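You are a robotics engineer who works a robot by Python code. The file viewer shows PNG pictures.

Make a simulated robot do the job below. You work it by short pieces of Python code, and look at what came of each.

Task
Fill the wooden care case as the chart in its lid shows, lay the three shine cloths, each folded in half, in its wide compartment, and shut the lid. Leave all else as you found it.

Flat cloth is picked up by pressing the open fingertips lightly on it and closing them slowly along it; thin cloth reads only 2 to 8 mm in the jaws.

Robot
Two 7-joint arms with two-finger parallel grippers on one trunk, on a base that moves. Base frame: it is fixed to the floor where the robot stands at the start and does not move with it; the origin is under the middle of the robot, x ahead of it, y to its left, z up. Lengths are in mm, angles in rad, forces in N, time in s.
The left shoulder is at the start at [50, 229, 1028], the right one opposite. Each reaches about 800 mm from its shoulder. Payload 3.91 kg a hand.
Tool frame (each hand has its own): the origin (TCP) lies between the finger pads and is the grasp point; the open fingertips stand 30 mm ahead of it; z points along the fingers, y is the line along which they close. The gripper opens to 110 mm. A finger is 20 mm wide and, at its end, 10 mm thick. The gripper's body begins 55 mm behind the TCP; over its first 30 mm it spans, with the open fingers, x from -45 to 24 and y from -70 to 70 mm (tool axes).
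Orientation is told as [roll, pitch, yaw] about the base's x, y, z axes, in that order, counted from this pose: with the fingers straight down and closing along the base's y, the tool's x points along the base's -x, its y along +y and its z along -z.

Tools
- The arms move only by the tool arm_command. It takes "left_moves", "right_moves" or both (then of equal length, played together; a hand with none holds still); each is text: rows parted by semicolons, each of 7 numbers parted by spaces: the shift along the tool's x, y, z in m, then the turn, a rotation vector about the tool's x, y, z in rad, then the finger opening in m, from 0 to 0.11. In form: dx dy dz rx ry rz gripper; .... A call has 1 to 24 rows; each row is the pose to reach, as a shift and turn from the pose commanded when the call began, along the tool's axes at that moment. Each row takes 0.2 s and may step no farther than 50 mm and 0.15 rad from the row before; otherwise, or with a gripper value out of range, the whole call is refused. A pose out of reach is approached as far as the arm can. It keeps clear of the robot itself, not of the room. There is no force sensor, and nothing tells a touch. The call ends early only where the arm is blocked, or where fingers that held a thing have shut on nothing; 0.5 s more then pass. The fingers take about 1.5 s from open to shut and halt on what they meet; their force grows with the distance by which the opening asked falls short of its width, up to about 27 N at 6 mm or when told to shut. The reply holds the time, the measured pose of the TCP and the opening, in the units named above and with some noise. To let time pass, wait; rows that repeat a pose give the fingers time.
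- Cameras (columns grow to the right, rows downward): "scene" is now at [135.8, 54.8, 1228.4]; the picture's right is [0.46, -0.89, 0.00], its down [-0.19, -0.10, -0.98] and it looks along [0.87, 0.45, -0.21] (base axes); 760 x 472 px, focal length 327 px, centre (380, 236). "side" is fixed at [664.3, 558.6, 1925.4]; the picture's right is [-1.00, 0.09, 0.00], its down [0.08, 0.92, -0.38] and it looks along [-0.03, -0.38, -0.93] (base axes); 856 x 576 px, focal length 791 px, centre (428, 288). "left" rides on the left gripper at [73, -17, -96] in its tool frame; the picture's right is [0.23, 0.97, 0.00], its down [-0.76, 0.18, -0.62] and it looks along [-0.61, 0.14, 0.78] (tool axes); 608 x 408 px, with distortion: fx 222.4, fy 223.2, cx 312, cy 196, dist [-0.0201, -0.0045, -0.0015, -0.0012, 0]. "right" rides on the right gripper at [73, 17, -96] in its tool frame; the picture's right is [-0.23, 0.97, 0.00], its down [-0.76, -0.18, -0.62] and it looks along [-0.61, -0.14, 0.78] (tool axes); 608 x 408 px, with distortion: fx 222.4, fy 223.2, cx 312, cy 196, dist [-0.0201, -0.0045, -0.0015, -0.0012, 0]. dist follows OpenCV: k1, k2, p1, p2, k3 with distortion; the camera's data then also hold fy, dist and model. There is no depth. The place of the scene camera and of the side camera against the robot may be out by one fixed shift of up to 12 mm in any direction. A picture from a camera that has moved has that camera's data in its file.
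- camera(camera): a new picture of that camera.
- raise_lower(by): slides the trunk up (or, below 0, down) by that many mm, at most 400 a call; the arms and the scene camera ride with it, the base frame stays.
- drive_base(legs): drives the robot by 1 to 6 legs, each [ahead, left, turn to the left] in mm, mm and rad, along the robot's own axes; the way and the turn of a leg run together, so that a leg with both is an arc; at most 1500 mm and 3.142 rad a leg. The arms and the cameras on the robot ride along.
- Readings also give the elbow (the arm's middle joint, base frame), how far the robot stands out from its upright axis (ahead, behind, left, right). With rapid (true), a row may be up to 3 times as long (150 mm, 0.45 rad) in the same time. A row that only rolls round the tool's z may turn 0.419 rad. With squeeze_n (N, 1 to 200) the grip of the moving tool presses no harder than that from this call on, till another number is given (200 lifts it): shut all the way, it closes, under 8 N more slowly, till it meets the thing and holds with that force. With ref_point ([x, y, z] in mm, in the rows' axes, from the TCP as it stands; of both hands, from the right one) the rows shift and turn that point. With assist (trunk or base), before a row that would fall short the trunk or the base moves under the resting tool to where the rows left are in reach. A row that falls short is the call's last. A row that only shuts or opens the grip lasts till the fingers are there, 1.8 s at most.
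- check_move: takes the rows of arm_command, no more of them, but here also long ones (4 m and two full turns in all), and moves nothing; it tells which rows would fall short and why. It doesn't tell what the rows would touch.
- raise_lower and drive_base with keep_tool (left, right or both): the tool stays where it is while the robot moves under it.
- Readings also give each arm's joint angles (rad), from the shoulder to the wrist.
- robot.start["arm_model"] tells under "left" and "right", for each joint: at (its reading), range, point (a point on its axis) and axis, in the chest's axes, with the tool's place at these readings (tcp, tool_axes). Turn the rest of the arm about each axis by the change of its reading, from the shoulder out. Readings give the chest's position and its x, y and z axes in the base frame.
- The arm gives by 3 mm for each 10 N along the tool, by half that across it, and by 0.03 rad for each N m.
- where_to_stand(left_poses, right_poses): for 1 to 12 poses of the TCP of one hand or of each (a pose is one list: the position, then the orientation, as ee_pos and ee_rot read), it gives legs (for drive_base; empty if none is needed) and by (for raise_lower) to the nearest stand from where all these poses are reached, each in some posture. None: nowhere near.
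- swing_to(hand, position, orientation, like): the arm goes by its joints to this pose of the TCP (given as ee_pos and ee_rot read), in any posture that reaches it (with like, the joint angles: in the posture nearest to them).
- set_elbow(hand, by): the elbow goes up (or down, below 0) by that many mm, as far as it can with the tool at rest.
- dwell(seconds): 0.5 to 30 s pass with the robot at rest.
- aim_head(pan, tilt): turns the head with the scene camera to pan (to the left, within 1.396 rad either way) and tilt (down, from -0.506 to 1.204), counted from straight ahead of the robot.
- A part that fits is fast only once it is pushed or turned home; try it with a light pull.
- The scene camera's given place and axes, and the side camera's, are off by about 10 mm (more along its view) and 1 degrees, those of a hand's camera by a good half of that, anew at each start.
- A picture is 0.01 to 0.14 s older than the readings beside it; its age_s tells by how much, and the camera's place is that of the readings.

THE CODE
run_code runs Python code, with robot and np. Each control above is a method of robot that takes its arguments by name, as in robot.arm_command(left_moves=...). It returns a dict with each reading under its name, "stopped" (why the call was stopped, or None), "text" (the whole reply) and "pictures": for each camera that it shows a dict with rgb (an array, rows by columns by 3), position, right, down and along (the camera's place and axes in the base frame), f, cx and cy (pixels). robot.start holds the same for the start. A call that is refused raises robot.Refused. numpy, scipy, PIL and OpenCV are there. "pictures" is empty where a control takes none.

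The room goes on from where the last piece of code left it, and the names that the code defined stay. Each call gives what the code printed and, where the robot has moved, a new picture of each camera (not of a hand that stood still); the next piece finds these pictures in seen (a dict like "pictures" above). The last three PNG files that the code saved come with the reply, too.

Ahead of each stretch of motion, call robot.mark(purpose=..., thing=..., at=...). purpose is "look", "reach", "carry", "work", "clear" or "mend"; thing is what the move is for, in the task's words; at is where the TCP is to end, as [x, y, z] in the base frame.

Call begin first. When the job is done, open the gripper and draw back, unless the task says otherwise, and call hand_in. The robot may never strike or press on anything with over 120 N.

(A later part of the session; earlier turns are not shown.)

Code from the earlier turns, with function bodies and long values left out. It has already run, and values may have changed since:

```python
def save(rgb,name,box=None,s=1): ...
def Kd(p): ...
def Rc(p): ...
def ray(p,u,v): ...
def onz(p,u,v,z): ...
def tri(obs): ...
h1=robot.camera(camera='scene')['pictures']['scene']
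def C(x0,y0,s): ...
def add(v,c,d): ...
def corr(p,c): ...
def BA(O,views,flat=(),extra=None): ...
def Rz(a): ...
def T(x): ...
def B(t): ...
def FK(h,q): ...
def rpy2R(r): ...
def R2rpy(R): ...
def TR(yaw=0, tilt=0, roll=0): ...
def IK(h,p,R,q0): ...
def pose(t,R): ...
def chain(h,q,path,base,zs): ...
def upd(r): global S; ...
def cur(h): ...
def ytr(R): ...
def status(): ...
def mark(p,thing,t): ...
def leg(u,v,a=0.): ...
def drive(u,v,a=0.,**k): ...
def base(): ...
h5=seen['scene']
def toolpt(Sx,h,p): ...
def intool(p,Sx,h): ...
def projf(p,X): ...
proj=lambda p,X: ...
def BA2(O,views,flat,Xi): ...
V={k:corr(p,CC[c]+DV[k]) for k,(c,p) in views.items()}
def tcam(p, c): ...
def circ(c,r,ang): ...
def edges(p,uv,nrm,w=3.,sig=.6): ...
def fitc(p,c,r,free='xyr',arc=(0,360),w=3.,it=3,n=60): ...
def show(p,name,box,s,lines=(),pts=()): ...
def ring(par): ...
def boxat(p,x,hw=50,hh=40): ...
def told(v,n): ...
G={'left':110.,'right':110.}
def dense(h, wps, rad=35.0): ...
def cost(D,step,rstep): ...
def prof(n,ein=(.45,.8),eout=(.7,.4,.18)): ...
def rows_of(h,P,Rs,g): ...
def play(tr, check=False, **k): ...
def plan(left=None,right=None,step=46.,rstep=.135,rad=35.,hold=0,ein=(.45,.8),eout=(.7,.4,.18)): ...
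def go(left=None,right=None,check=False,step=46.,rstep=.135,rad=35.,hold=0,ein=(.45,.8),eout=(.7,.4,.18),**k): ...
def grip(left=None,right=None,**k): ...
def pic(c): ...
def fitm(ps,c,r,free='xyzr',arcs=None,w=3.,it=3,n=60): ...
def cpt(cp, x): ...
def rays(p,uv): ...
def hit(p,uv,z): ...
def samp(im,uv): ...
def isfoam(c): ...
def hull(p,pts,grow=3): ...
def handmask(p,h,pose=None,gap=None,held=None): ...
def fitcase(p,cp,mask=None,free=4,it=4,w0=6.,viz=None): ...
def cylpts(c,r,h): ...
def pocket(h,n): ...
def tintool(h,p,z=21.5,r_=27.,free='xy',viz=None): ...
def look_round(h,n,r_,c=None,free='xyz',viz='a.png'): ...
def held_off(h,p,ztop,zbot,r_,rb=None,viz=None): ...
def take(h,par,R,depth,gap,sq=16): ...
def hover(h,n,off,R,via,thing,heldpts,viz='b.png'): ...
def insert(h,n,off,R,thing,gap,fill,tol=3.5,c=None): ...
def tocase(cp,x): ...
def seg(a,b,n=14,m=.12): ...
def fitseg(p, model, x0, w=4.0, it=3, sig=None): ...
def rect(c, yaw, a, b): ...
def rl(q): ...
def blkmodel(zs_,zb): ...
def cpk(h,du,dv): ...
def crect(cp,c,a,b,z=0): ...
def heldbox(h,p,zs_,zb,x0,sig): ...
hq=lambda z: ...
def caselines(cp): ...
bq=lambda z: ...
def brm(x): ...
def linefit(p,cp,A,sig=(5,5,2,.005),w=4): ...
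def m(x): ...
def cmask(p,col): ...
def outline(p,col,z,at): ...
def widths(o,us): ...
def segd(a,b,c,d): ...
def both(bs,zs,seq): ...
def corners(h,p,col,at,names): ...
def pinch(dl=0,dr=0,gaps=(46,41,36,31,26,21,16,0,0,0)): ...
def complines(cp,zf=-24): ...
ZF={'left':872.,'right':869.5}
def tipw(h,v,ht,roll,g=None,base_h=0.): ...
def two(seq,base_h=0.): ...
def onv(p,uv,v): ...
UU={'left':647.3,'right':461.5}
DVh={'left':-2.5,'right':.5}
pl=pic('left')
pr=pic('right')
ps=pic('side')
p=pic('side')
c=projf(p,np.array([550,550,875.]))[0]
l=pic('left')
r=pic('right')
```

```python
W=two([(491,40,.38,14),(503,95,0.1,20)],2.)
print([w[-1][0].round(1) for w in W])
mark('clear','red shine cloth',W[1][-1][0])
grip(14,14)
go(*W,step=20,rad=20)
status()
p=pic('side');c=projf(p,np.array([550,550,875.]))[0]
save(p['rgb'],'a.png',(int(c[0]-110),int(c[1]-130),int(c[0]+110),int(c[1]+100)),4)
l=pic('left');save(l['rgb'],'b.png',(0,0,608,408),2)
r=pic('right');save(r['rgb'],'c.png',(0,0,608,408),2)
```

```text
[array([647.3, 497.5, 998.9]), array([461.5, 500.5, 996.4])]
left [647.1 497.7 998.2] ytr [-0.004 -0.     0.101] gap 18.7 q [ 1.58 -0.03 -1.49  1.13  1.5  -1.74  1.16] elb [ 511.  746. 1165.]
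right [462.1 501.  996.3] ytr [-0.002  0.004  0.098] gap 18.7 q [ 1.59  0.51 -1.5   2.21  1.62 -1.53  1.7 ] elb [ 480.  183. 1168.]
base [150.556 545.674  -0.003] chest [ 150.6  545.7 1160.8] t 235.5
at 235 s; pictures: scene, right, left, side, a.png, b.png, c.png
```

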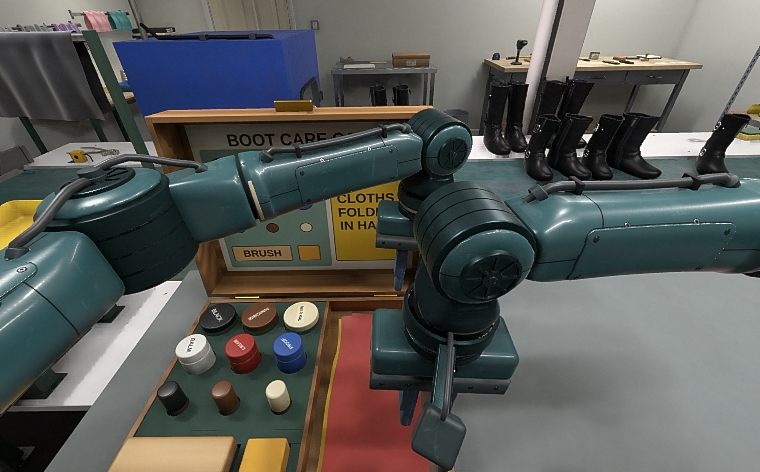

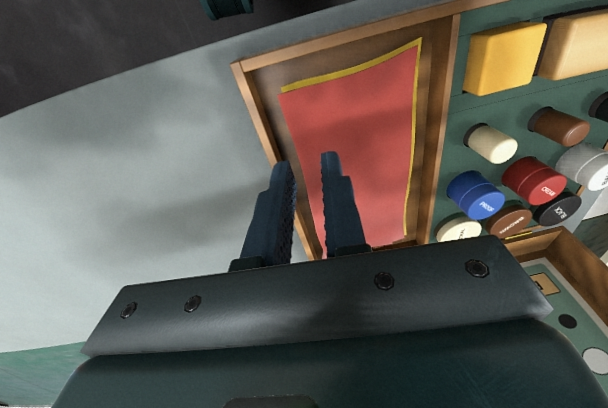

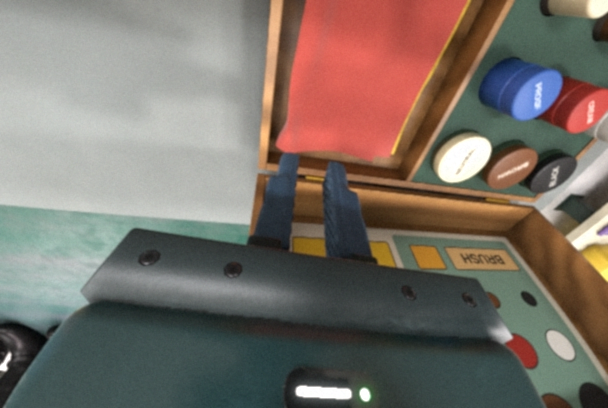

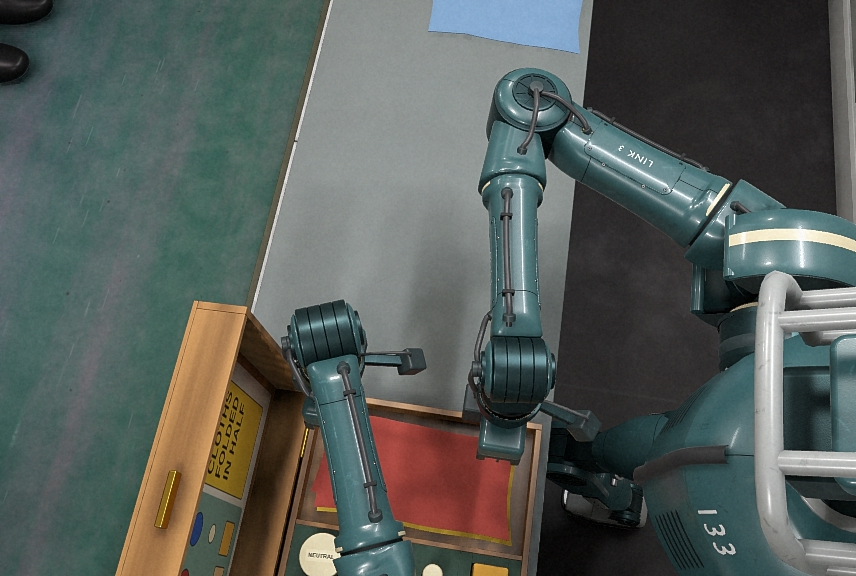

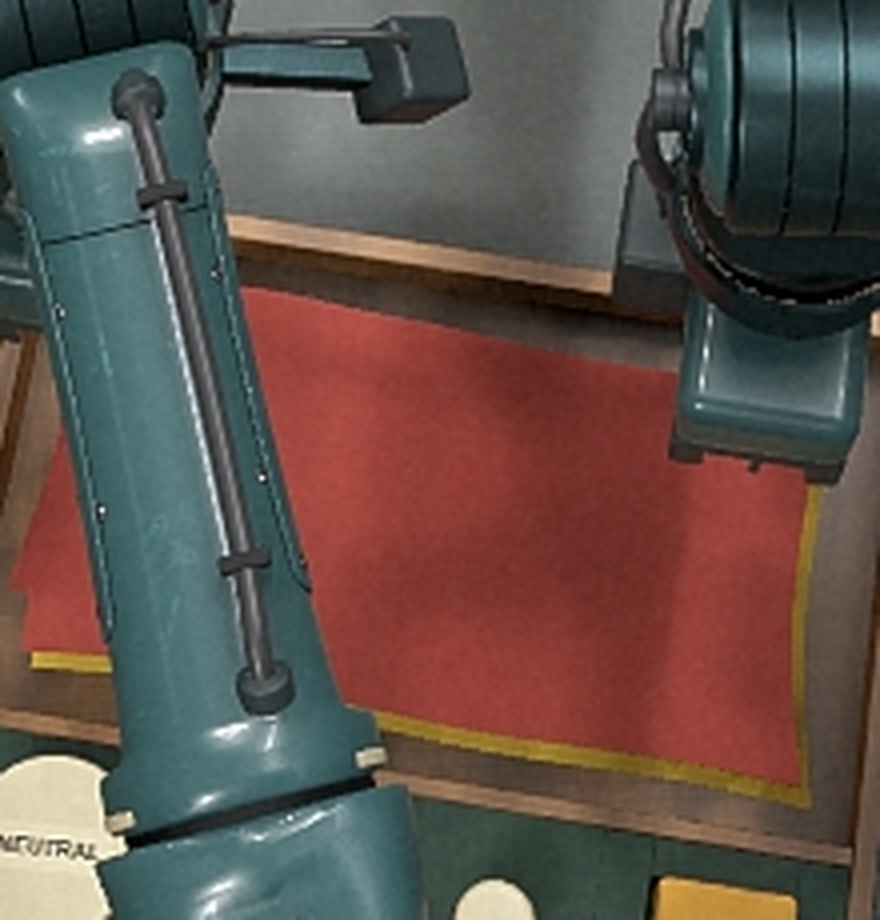

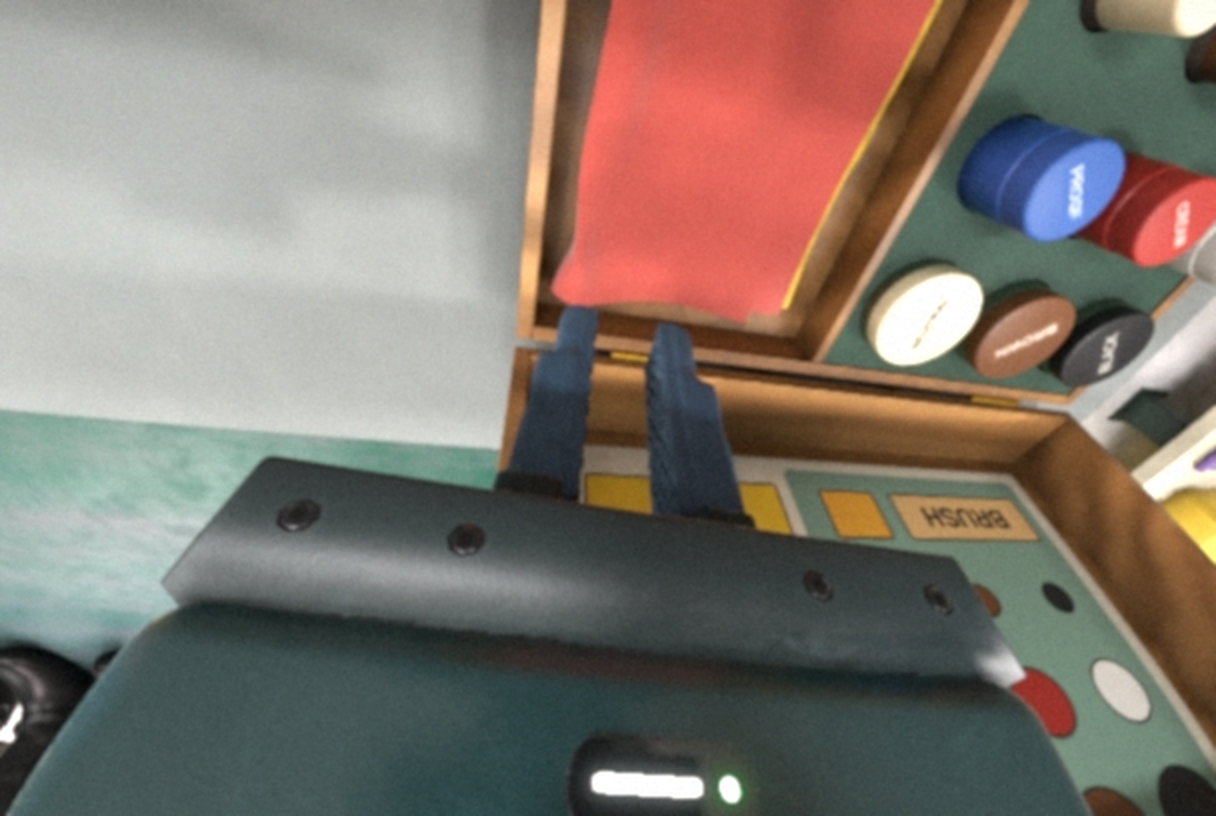

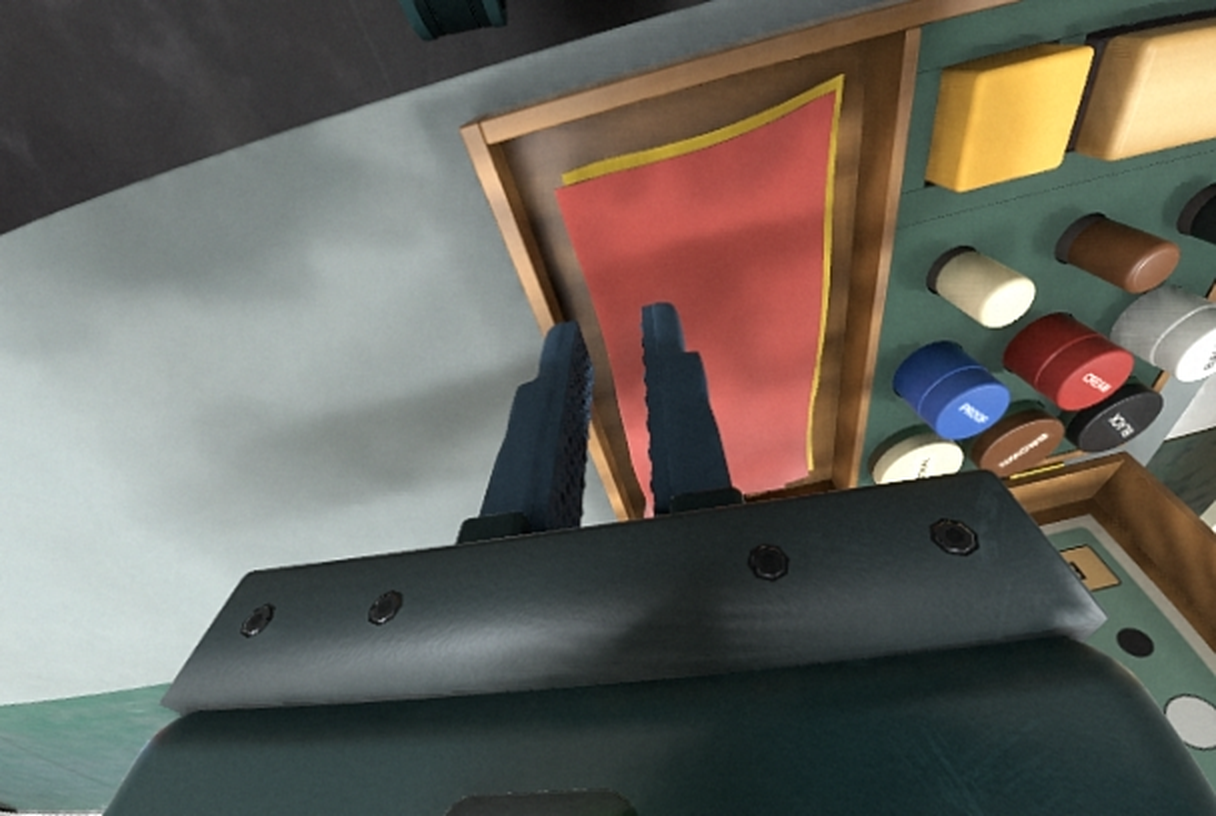

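```python
for cam in('left','right','side'):
    p=pic(cam)
    try:
        o=outline(p,'R',873 if cam!='side' else 873,(560,570) if cam!='left' else (640,560))
        print(cam,'u',o[:,0].min().round(1),o[:,0].max().round(1));widths(o,[435,460,500,550,600,630,650,665,675])
    except Exception as e: print(cam,e)
l=pic('left');save(l['rgb'],'b.png',(260,90,440,190),6)
print(hit(l,[[375,159],[376,155],[391,154],[277,146],[285,152]],875).round(1))
p=pic('side');c=projf(p,np.array([670,590,875.]))[0]
save(p['rgb'],'a.png',(int(c[0]-30),int(c[1]-50),int(c[0]+40),int(c[1]+30)),10)
```

```text
left u 529.6 688.3
  u 550 v 519.2 610.7 mid 565.0 w 91.5
  u 600 v 484.6 606.3 mid 545.4 w 121.6
  u 630 v 485.3 605.3 mid 545.3 w 120.0
  u 650 v 486.6 605.9 mid 546.3 w 119.3
  u 665 v 481.9 606.7 mid 544.3 w 124.8
  u 675 v 479.1 608.3 mid 543.7 w 129.2
right u 427.6 685.5
  u 435 v 489.7 614.2 mid 552.0 w 124.5
  u 460 v 489.3 611.7 mid 550.5 w 122.4
  u 500 v 490.6 612.2 mid 551.4 w 121.6
  u 550 v 488.6 610.7 mid 549.7 w 122.1
  u 600 v 485.8 607.2 mid 546.5 w 121.4
  u 630 v 484.2 605.2 mid 544.7 w 121.0
  u 650 v 484.2 605.7 mid 545.0 w 121.4
  u 665 v 485.3 607.5 mid 546.4 w 122.2
  u 675 v 488.3 609.3 mid 548.8 w 120.9
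side u 426.9 628.7
  u 435 v 514.6 611.3 mid 562.9 w 96.7
  u 460 v 514.1 610.3 mid 562.2 w 96.2
  u 500 v 489.0 610.5 mid 549.8 w 121.5
  u 550 v 486.0 610.8 mid 548.4 w 124.8
  u 600 v 483.2 556.3 mid 519.8 w 73.1
  u 630 v 483.5 486.4 mid 484.9 w 2.9
[[677.8 592.4 875. ]
 [672.8 591.5 875. ]
 [668.5 608.6 875. ]
 [680.8 480.3 875. ]
 [686.3 489.6 875. ]]
at 235 s; pictures: b.png, a.png
```

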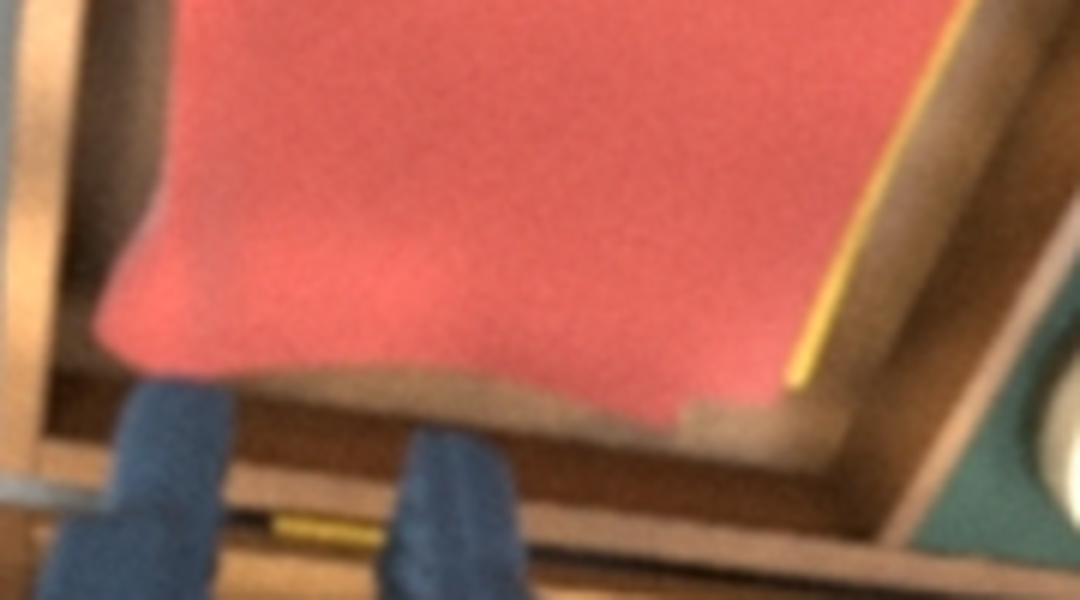

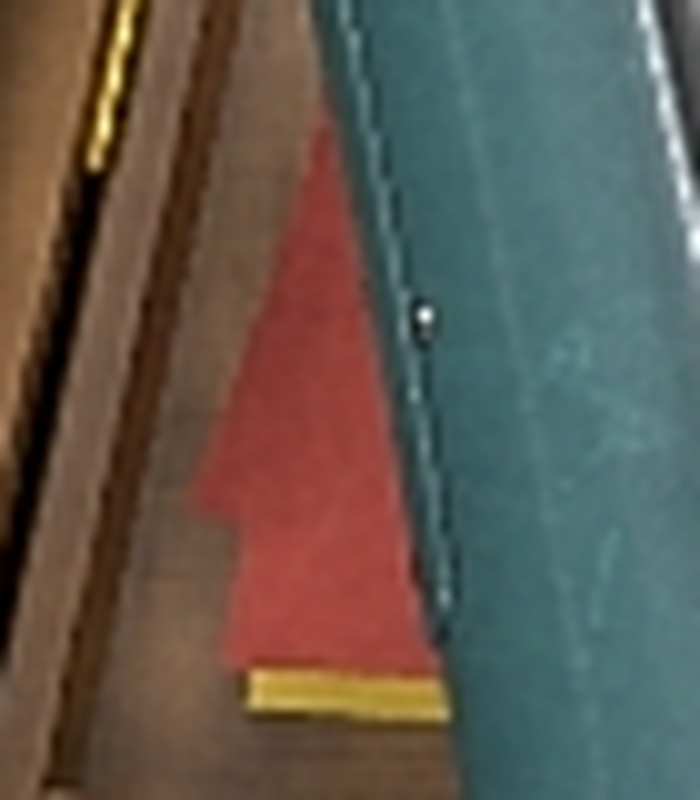

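```python
save(h1['rgb'],'a.png',(0,0,760,472),1.6);save(h5['rgb'],'b.png',(0,0,760,472),1.6)
```

```text
at 235 s; pictures: a.png, b.png
```

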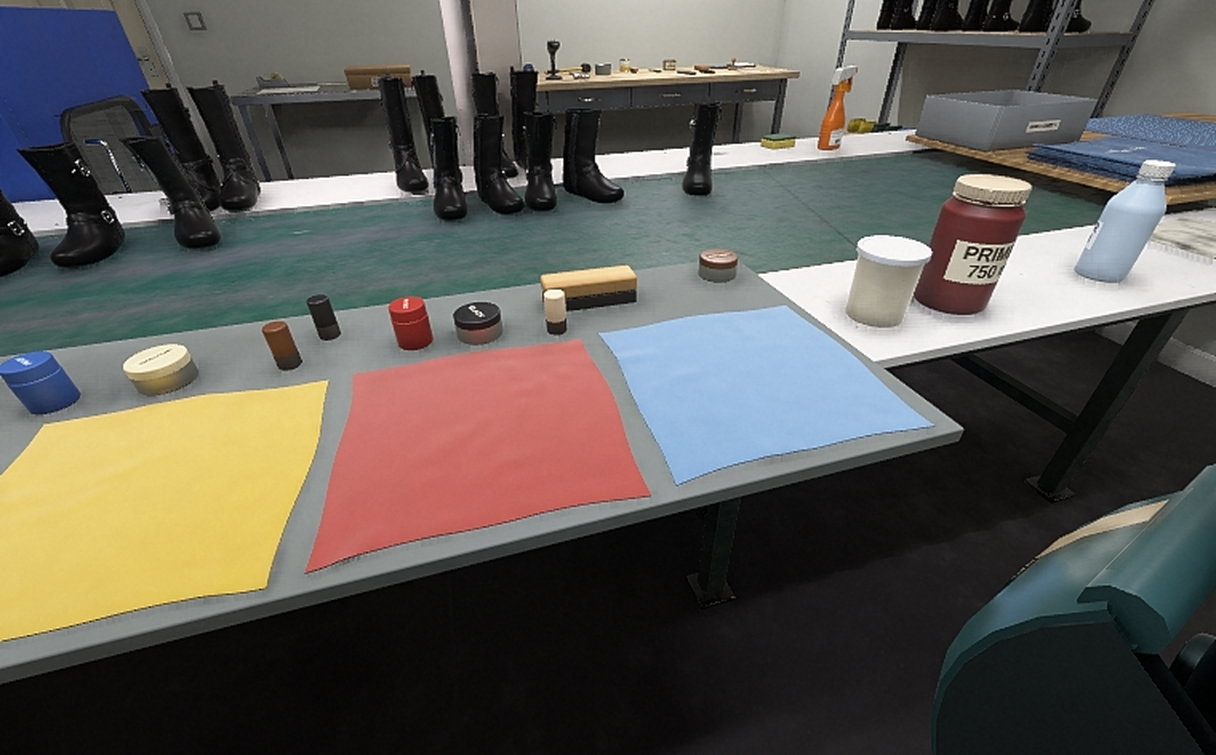

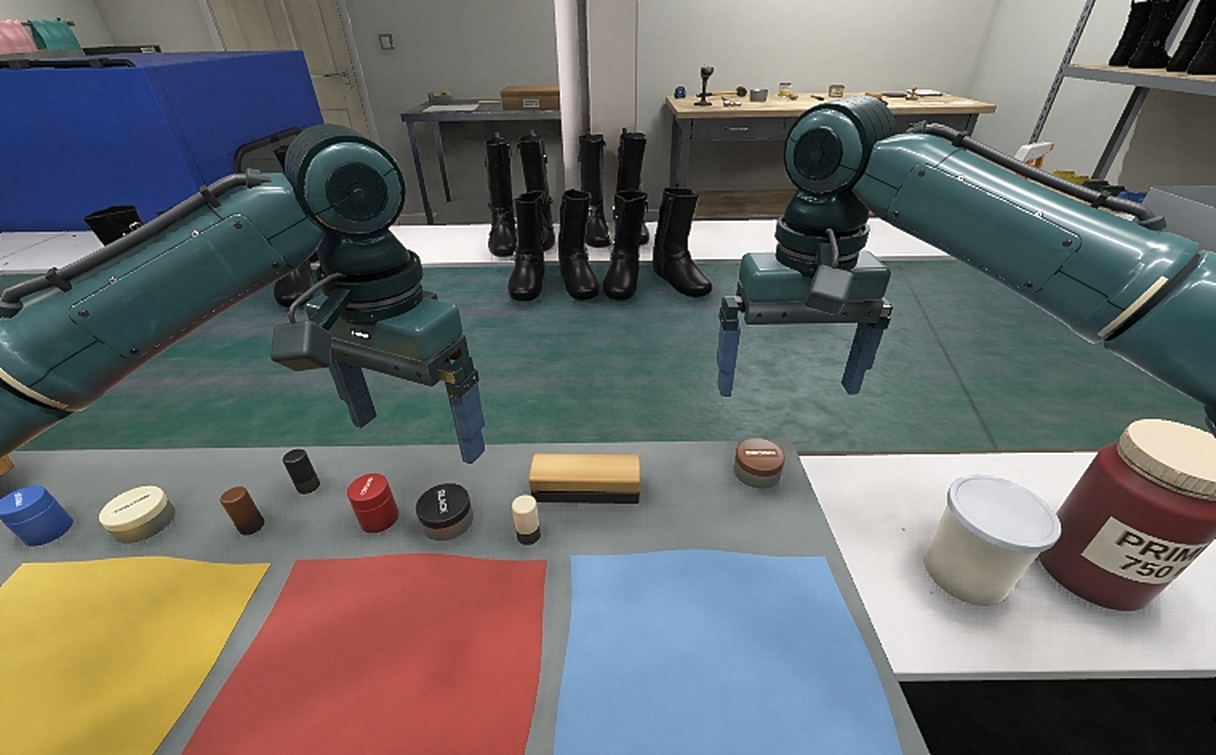

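```python
def toT(p):
    q=dict(p);q['position']=T(np.array(p['position']))
    for k in('right','down','along'): q[k]=T(np.array(p[k]))-T(np.zeros(3))
    return q
a1,a5=toT(V['h1']),toT(V['h5'])
print('jar top',tri([(a1,993/1.6,181/1.6),(a5,1178/1.6,452/1.6)]))
print('pot top',tri([(a1,893/1.6,249/1.6),(a5,1003/1.6,511/1.6)]))
```

```text
jar top (array([ 655.609, -691.361,  993.408]), [1.8, 1.8])
pot top (array([ 662.866, -577.506,  914.819]), [1.2, 1.2])
at 235 s; pictures: none, as the robot has not moved
```

```python
mark('reach','blue shine cloth',[440,-297,996])
r=drive(150,-252);print(r['stopped']);status()
ol=corners('left',pic('left'),'B',(600,-330),['Bfl','Bfr']);widths(ol,[590,627,640])
orr=corners('right',pic('right'),'B',(430,-340),['Bnl','Bnr']);widths(orr,[420,437,460])
```

```text
None
left [ 647.6 -297.7  998.3] ytr [0.002 0.    0.103] gap 18.7 q [ 1.58 -0.03 -1.49  1.13  1.5  -1.74  1.16] elb [ 510.  -51. 1165.]
right [ 462.5 -295.2  996.5] ytr [0.003 0.004 0.098] gap 18.7 q [ 1.59  0.51 -1.5   2.21  1.62 -1.53  1.7 ] elb [ 482. -613. 1168.]
base [ 151.166 -251.867    0.002] chest [ 151.2 -251.9 1160.9] t 242.8
left corners [[654.6, -169.7, 864.5], [652.9, -418.1, 864.5]] mid [ 653.8 -293.9  864.5] scaled [ 654.6 -293.6  862.3] model [ 654.5 -294.9  862.4]
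  u 590 v -421.2 -172.2 mid -296.7 w 249.0
  u 627 v -418.9 -171.6 mid -295.3 w 247.3
  u 640 v -418.6 -169.7 mid -294.2 w 248.9
right corners [[405.9, -159.7, 863.0], [401.7, -410.2, 863.0]] mid [ 403.8 -285.   863. ] scaled [ 404.  -285.   860.6] model [ 401.9 -289.8  862.3]
  u 420 v -410.1 -160.8 mid -285.5 w 249.3
  u 437 v -410.3 -162.6 mid -286.4 w 247.7
  u 460 v -411.8 -163.5 mid -287.6 w 248.3
at 243 s; pictures: scene, right, left, side
```

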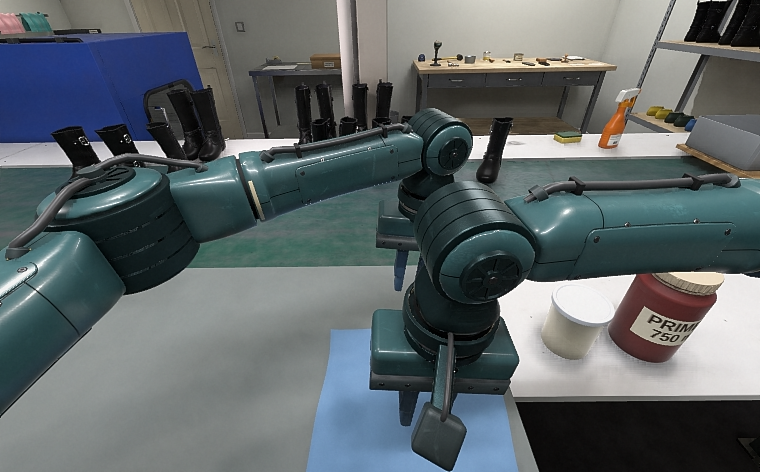

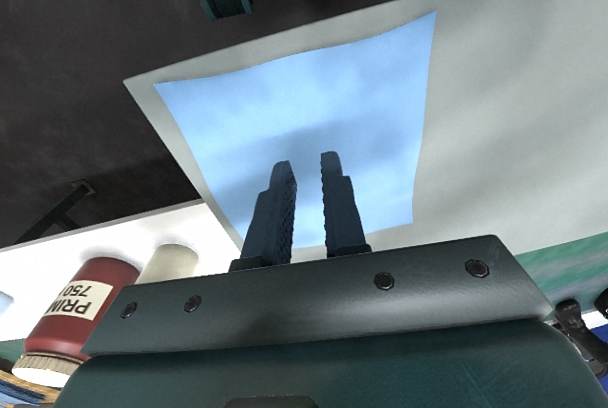

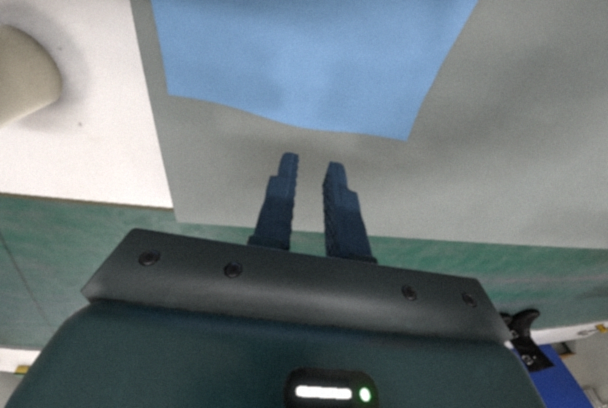

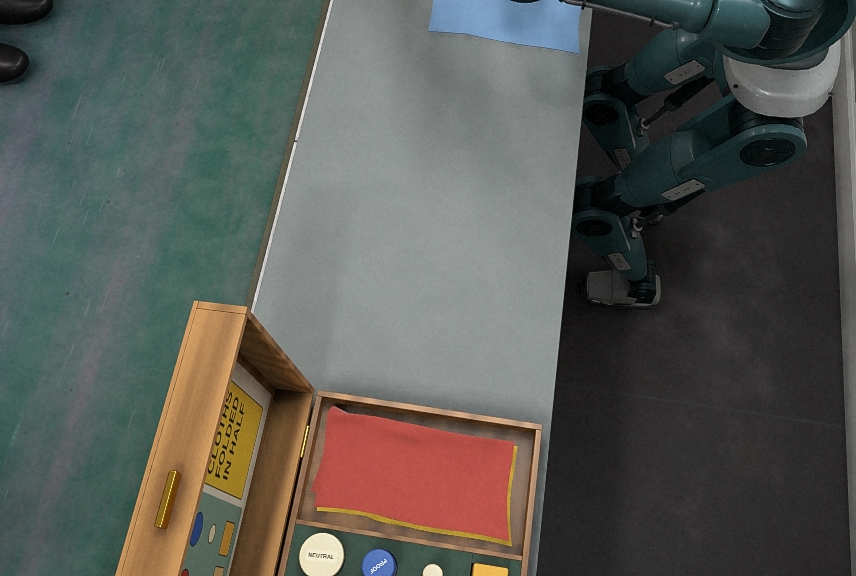

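```python
for o,v0 in((ol,-295),(orr,-286)):
    s_=o[abs(o[:,1]-v0)<6,0];print(s_.min().round(1),s_.max().round(1))
R0=TR(0)
gL=np.array([626.5,-294.6,895.5]);gR=np.array([440,-285.2,892.8])
mark('reach','blue shine cloth',gR)
r=go(left=[(gL+[0,0,35],R0,52),(gL,R0,52)],right=[(gR+[0,0,35],R0,52),(gR,R0,52)],step=24,rad=25,eout=(.6,.35,.2,.1))
status()
save(pic('left')['rgb'],'b.png',(150,60,470,280),3);save(pic('right')['rgb'],'c.png',(150,60,470,280),3)
```

```text
555.8 661.2
409.7 584.5
left off by [0.  0.2 2.1]
right off by [-0.4  0.1  1.8]
left [ 626.5 -294.4  897.6] ytr [ 0.003  0.004 -0.004] gap 51.4 q [ 1.39  0.07 -1.56  1.3   1.39 -1.52  1.23] elb [ 506.  -18. 1105.]
right [ 439.6 -285.1  894.6] ytr [0.001 0.004 0.003] gap 52.3 q [ 1.43  0.39 -1.72  2.18  1.34 -1.48  1.81] elb [ 492. -580. 1116.]
base [ 150.601 -251.292    0.002] chest [ 150.6 -251.3 1161.5] t 244.5
at 245 s; pictures: scene, right, left, side, b.png, c.png
```

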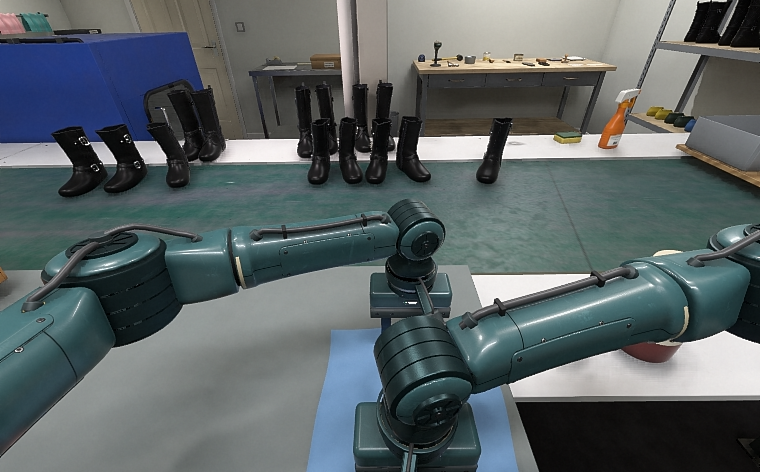

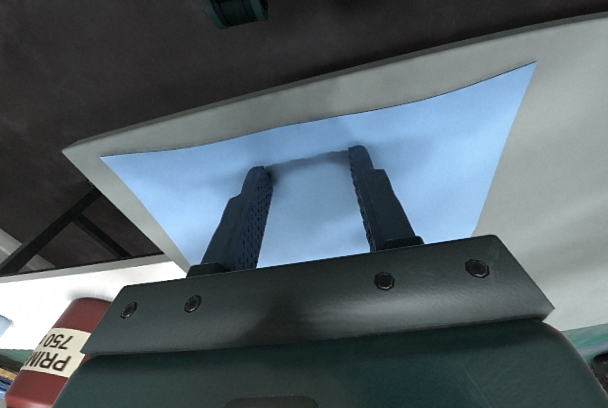

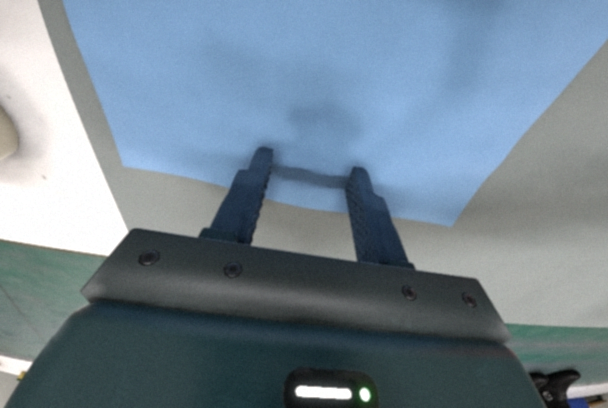

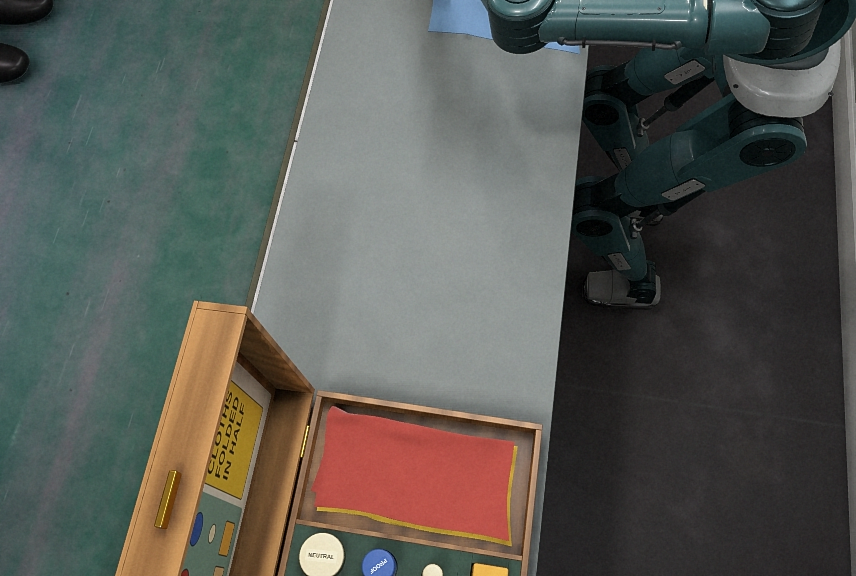

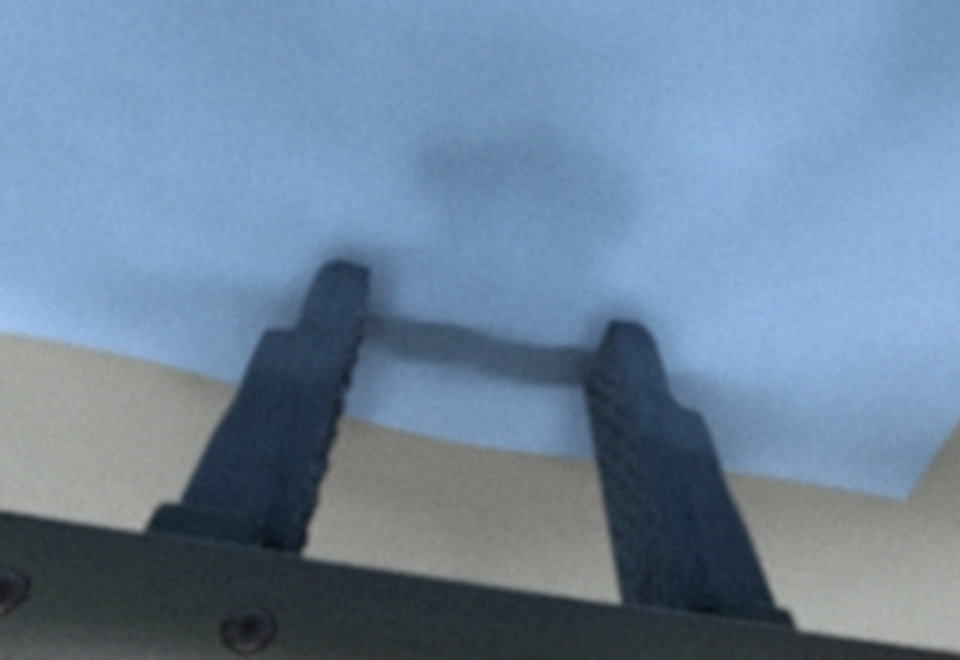

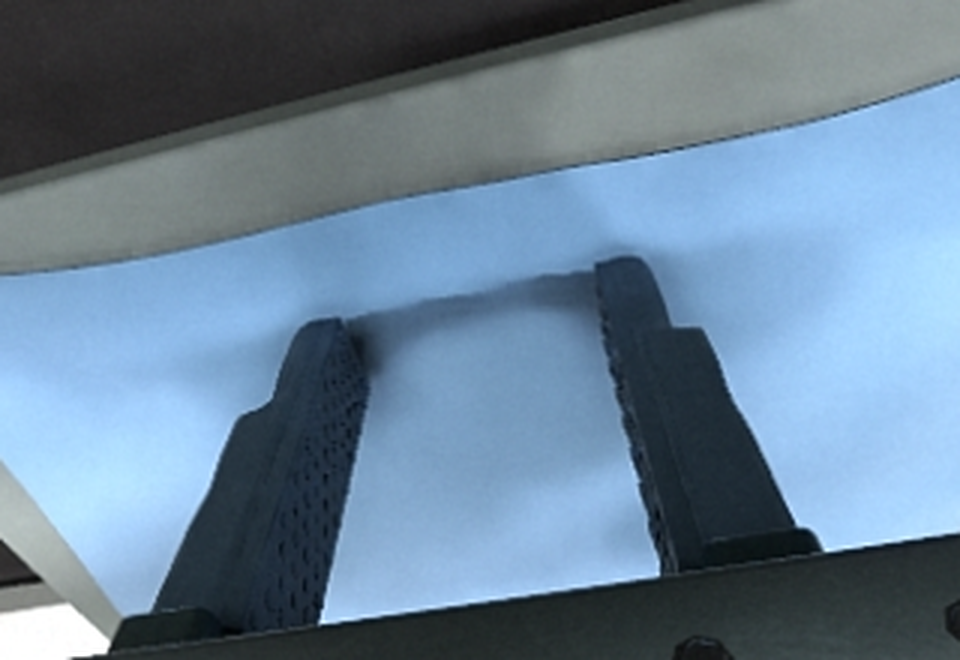

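```python
o=outline(pic('left'),'B',864.5,(600,-330));widths(o,[627,640])
o=outline(pic('right'),'B',863,(430,-350));widths(o,[420,437])
mark('work','blue shine cloth',gR)
pinch(0,0,gaps=(48,44,40,36,32,28,24,20,15,0,0,0));status()
o=outline(pic('left'),'B',864.5,(600,-340));widths(o,[600,627,640])
o=outline(pic('right'),'B',863,(430,-350));widths(o,[420,437])
save(pic('left')['rgb'],'b.png',(100,40,520,280),2.5);save(pic('right')['rgb'],'c.png',(100,40,560,280),2.5)
```

```text
u 627 v -419.3 -171.9 mid -295.6 w 247.4
  u 640 v -418.8 -170.2 mid -294.5 w 248.6
  u 420 v -410.3 -162.4 mid -286.3 w 247.9
  u 437 v -410.7 -163.9 mid -287.3 w 246.8
left [ 626.3 -294.7  897.4] ytr [-0.004 -0.    -0.007] gap 2.2 q [ 1.39  0.08 -1.55  1.3   1.4  -1.52  1.22] elb [ 507.  -18. 1104.]
right [ 440.  -284.3  894.9] ytr [-0.    -0.003  0.005] gap 9.1 q [ 1.42  0.39 -1.72  2.18  1.35 -1.48  1.81] elb [ 492. -580. 1116.]
base [ 150.672 -251.17     0.002] chest [ 150.7 -251.2 1161.2] t 249.3
  u 600 v -407.0 -185.9 mid -296.4 w 221.1
  u 627 v -404.5 -183.7 mid -294.1 w 220.9
  u 640 v -404.2 -181.8 mid -293.0 w 222.4
  u 420 v -397.3 -183.2 mid -290.3 w 214.1
  u 437 v -397.4 -183.6 mid -290.5 w 213.8
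at 249 s; pictures: scene, right, left, side, b.png, c.png
```

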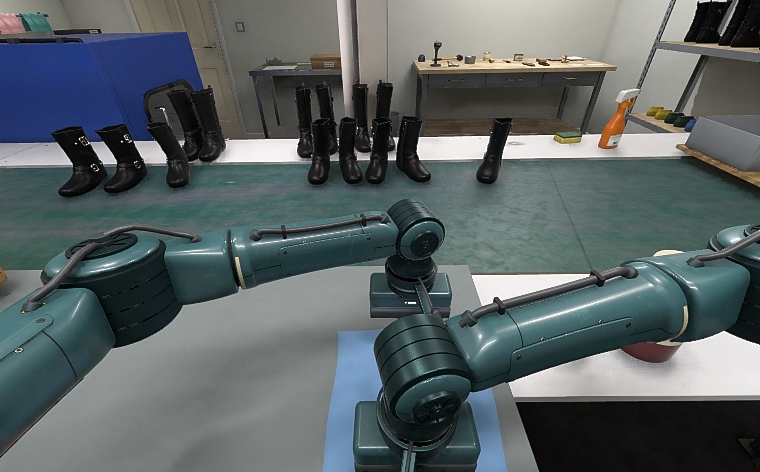

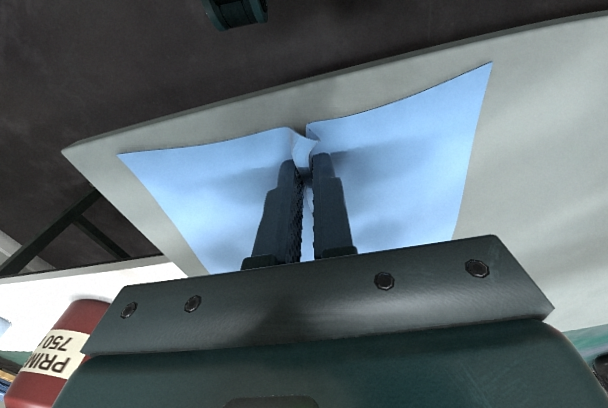

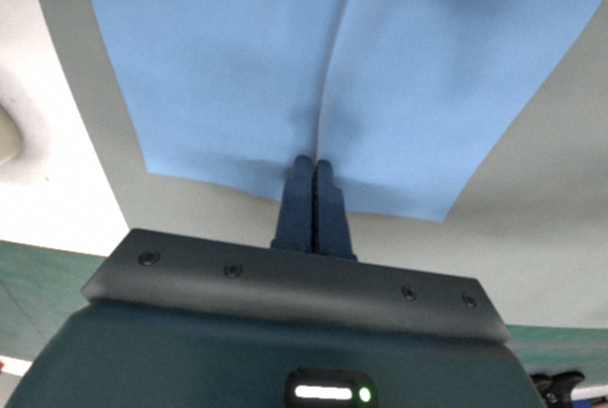

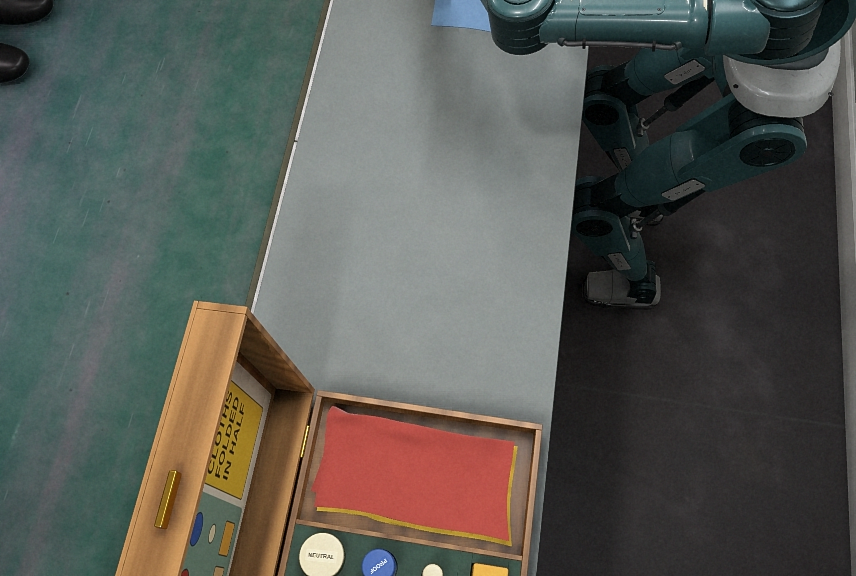

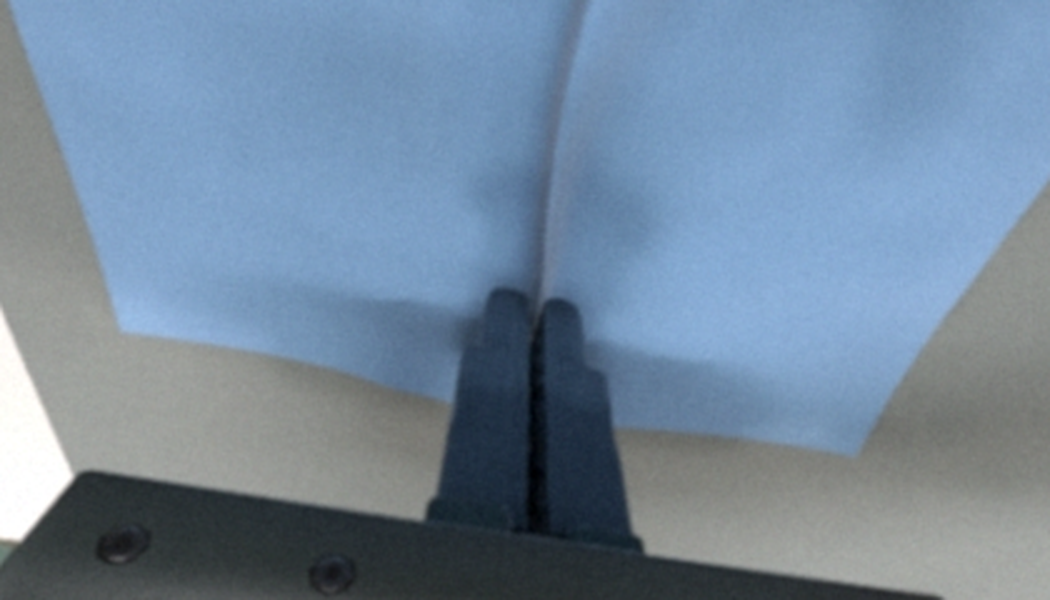

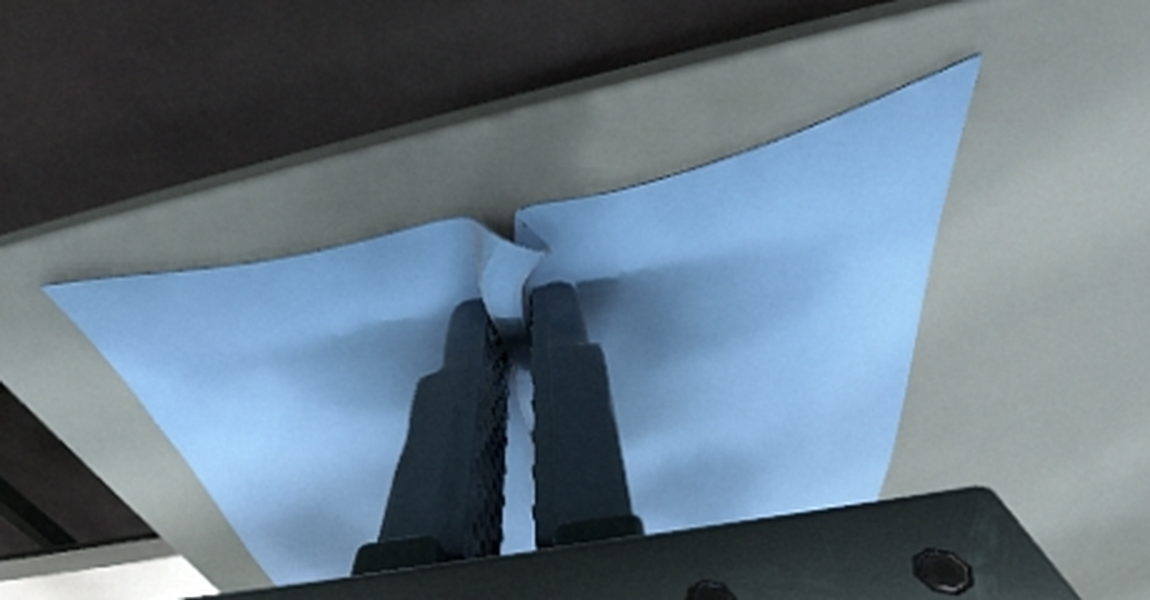

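```python
mark('carry','blue shine cloth',[440,-285,1053])
G['left']=G['right']=0.
r=go(left=[(np.array([626.5,-294.0,925]),R0,0)],right=[(np.array([440,-286,922.5]),R0,0)],step=12,ein=(.3,.6),eout=(.7,.5))
print(r['stopped']);status()
save(pic('left')['rgb'],'b.png',(100,40,520,280),2.5);save(pic('right')['rgb'],'c.png',(100,40,560,280),2.5)
```

```text
left off by [ 0.1  0.7 -1.7]
right off by [-0.7 -0.3 -1.7]
None
left [ 626.6 -293.3  923.3] ytr [ 0.003 -0.     0.002] gap 2.2 q [ 1.43  0.08 -1.52  1.32  1.42 -1.57  1.24] elb [ 508.  -17. 1115.]
right [ 439.3 -286.3  920.8] ytr [-0.     0.005 -0.005] gap 9.1 q [ 1.5   0.39 -1.68  2.21  1.43 -1.51  1.83] elb [ 495. -580. 1135.]
base [ 151.039 -251.383    0.002] chest [ 151.  -251.4 1158.4] t 250.6
at 251 s; pictures: scene, right, left, side, b.png, c.png
```

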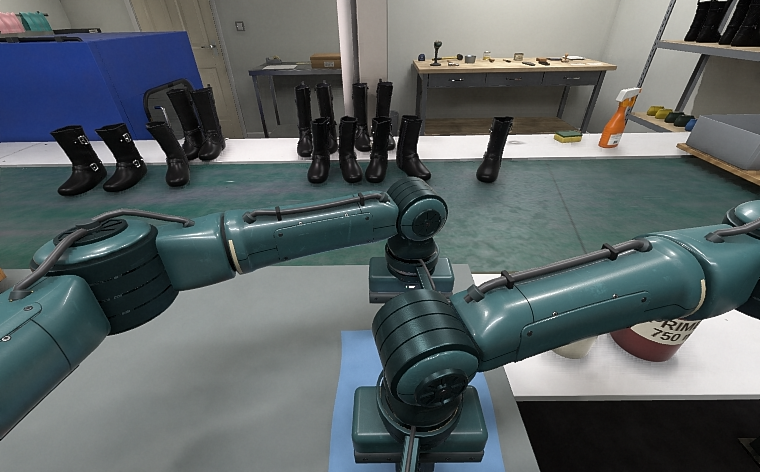

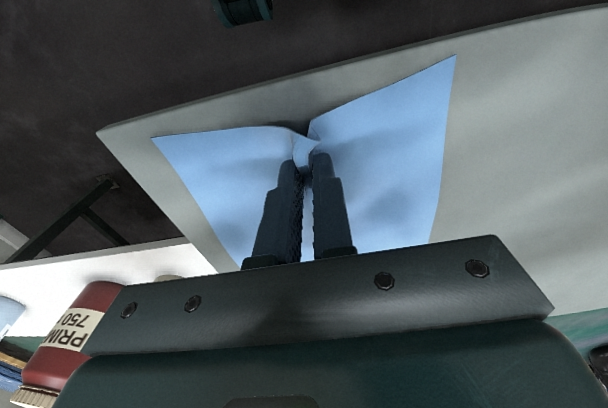

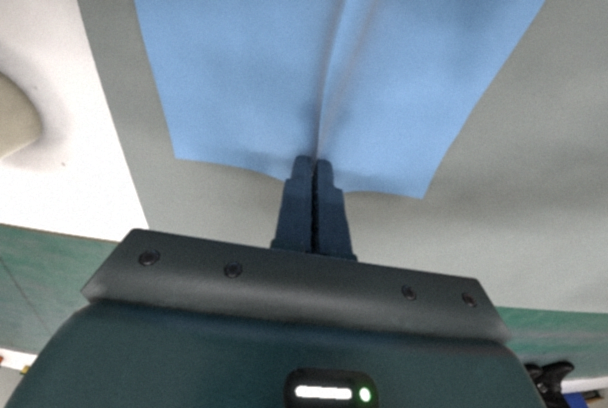

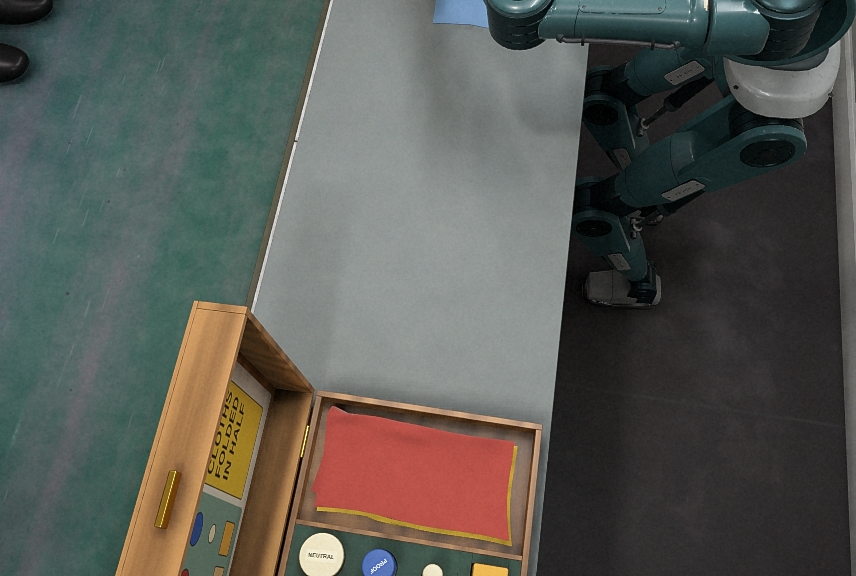

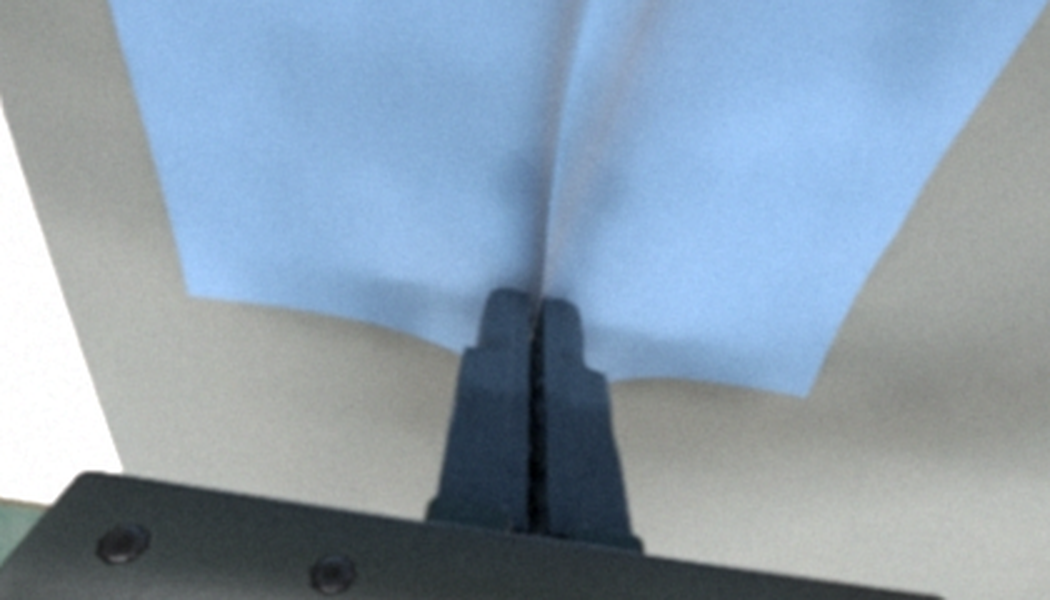

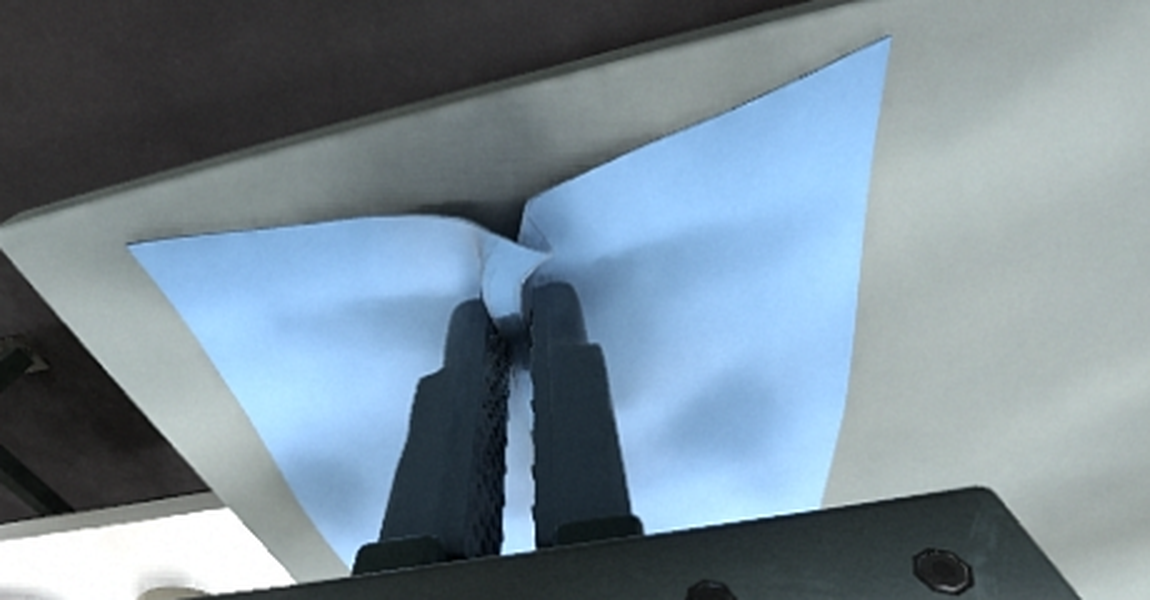

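```python
r=go(left=[(np.array([626.5,-290.5,1056]),R0,0)],right=[(np.array([440.5,-289.5,1053.3]),R0,0)],step=20)
print(r['stopped']);status()
save(pic('left')['rgb'],'b.png',(100,0,520,280),2.5);save(pic('right')['rgb'],'c.png',(100,0,560,280),2.5)
```

```text
None
left [ 627.1 -291.2 1055.8] ytr [ 0.002 -0.002  0.002] gap 2.2 q [ 1.63  0.06 -1.37  1.29  1.57 -1.78  1.23] elb [ 511.  -21. 1182.]
right [ 441.  -290.  1052.9] ytr [-0.    -0.003 -0.002] gap 9.1 q [ 1.71  0.4  -1.4   2.18  1.81 -1.68  1.8 ] elb [ 491. -584. 1205.]
base [ 151.161 -251.454    0.002] chest [ 151.2 -251.5 1160.6] t 252.9
at 253 s; pictures: scene, right, left, side, b.png, c.png
```

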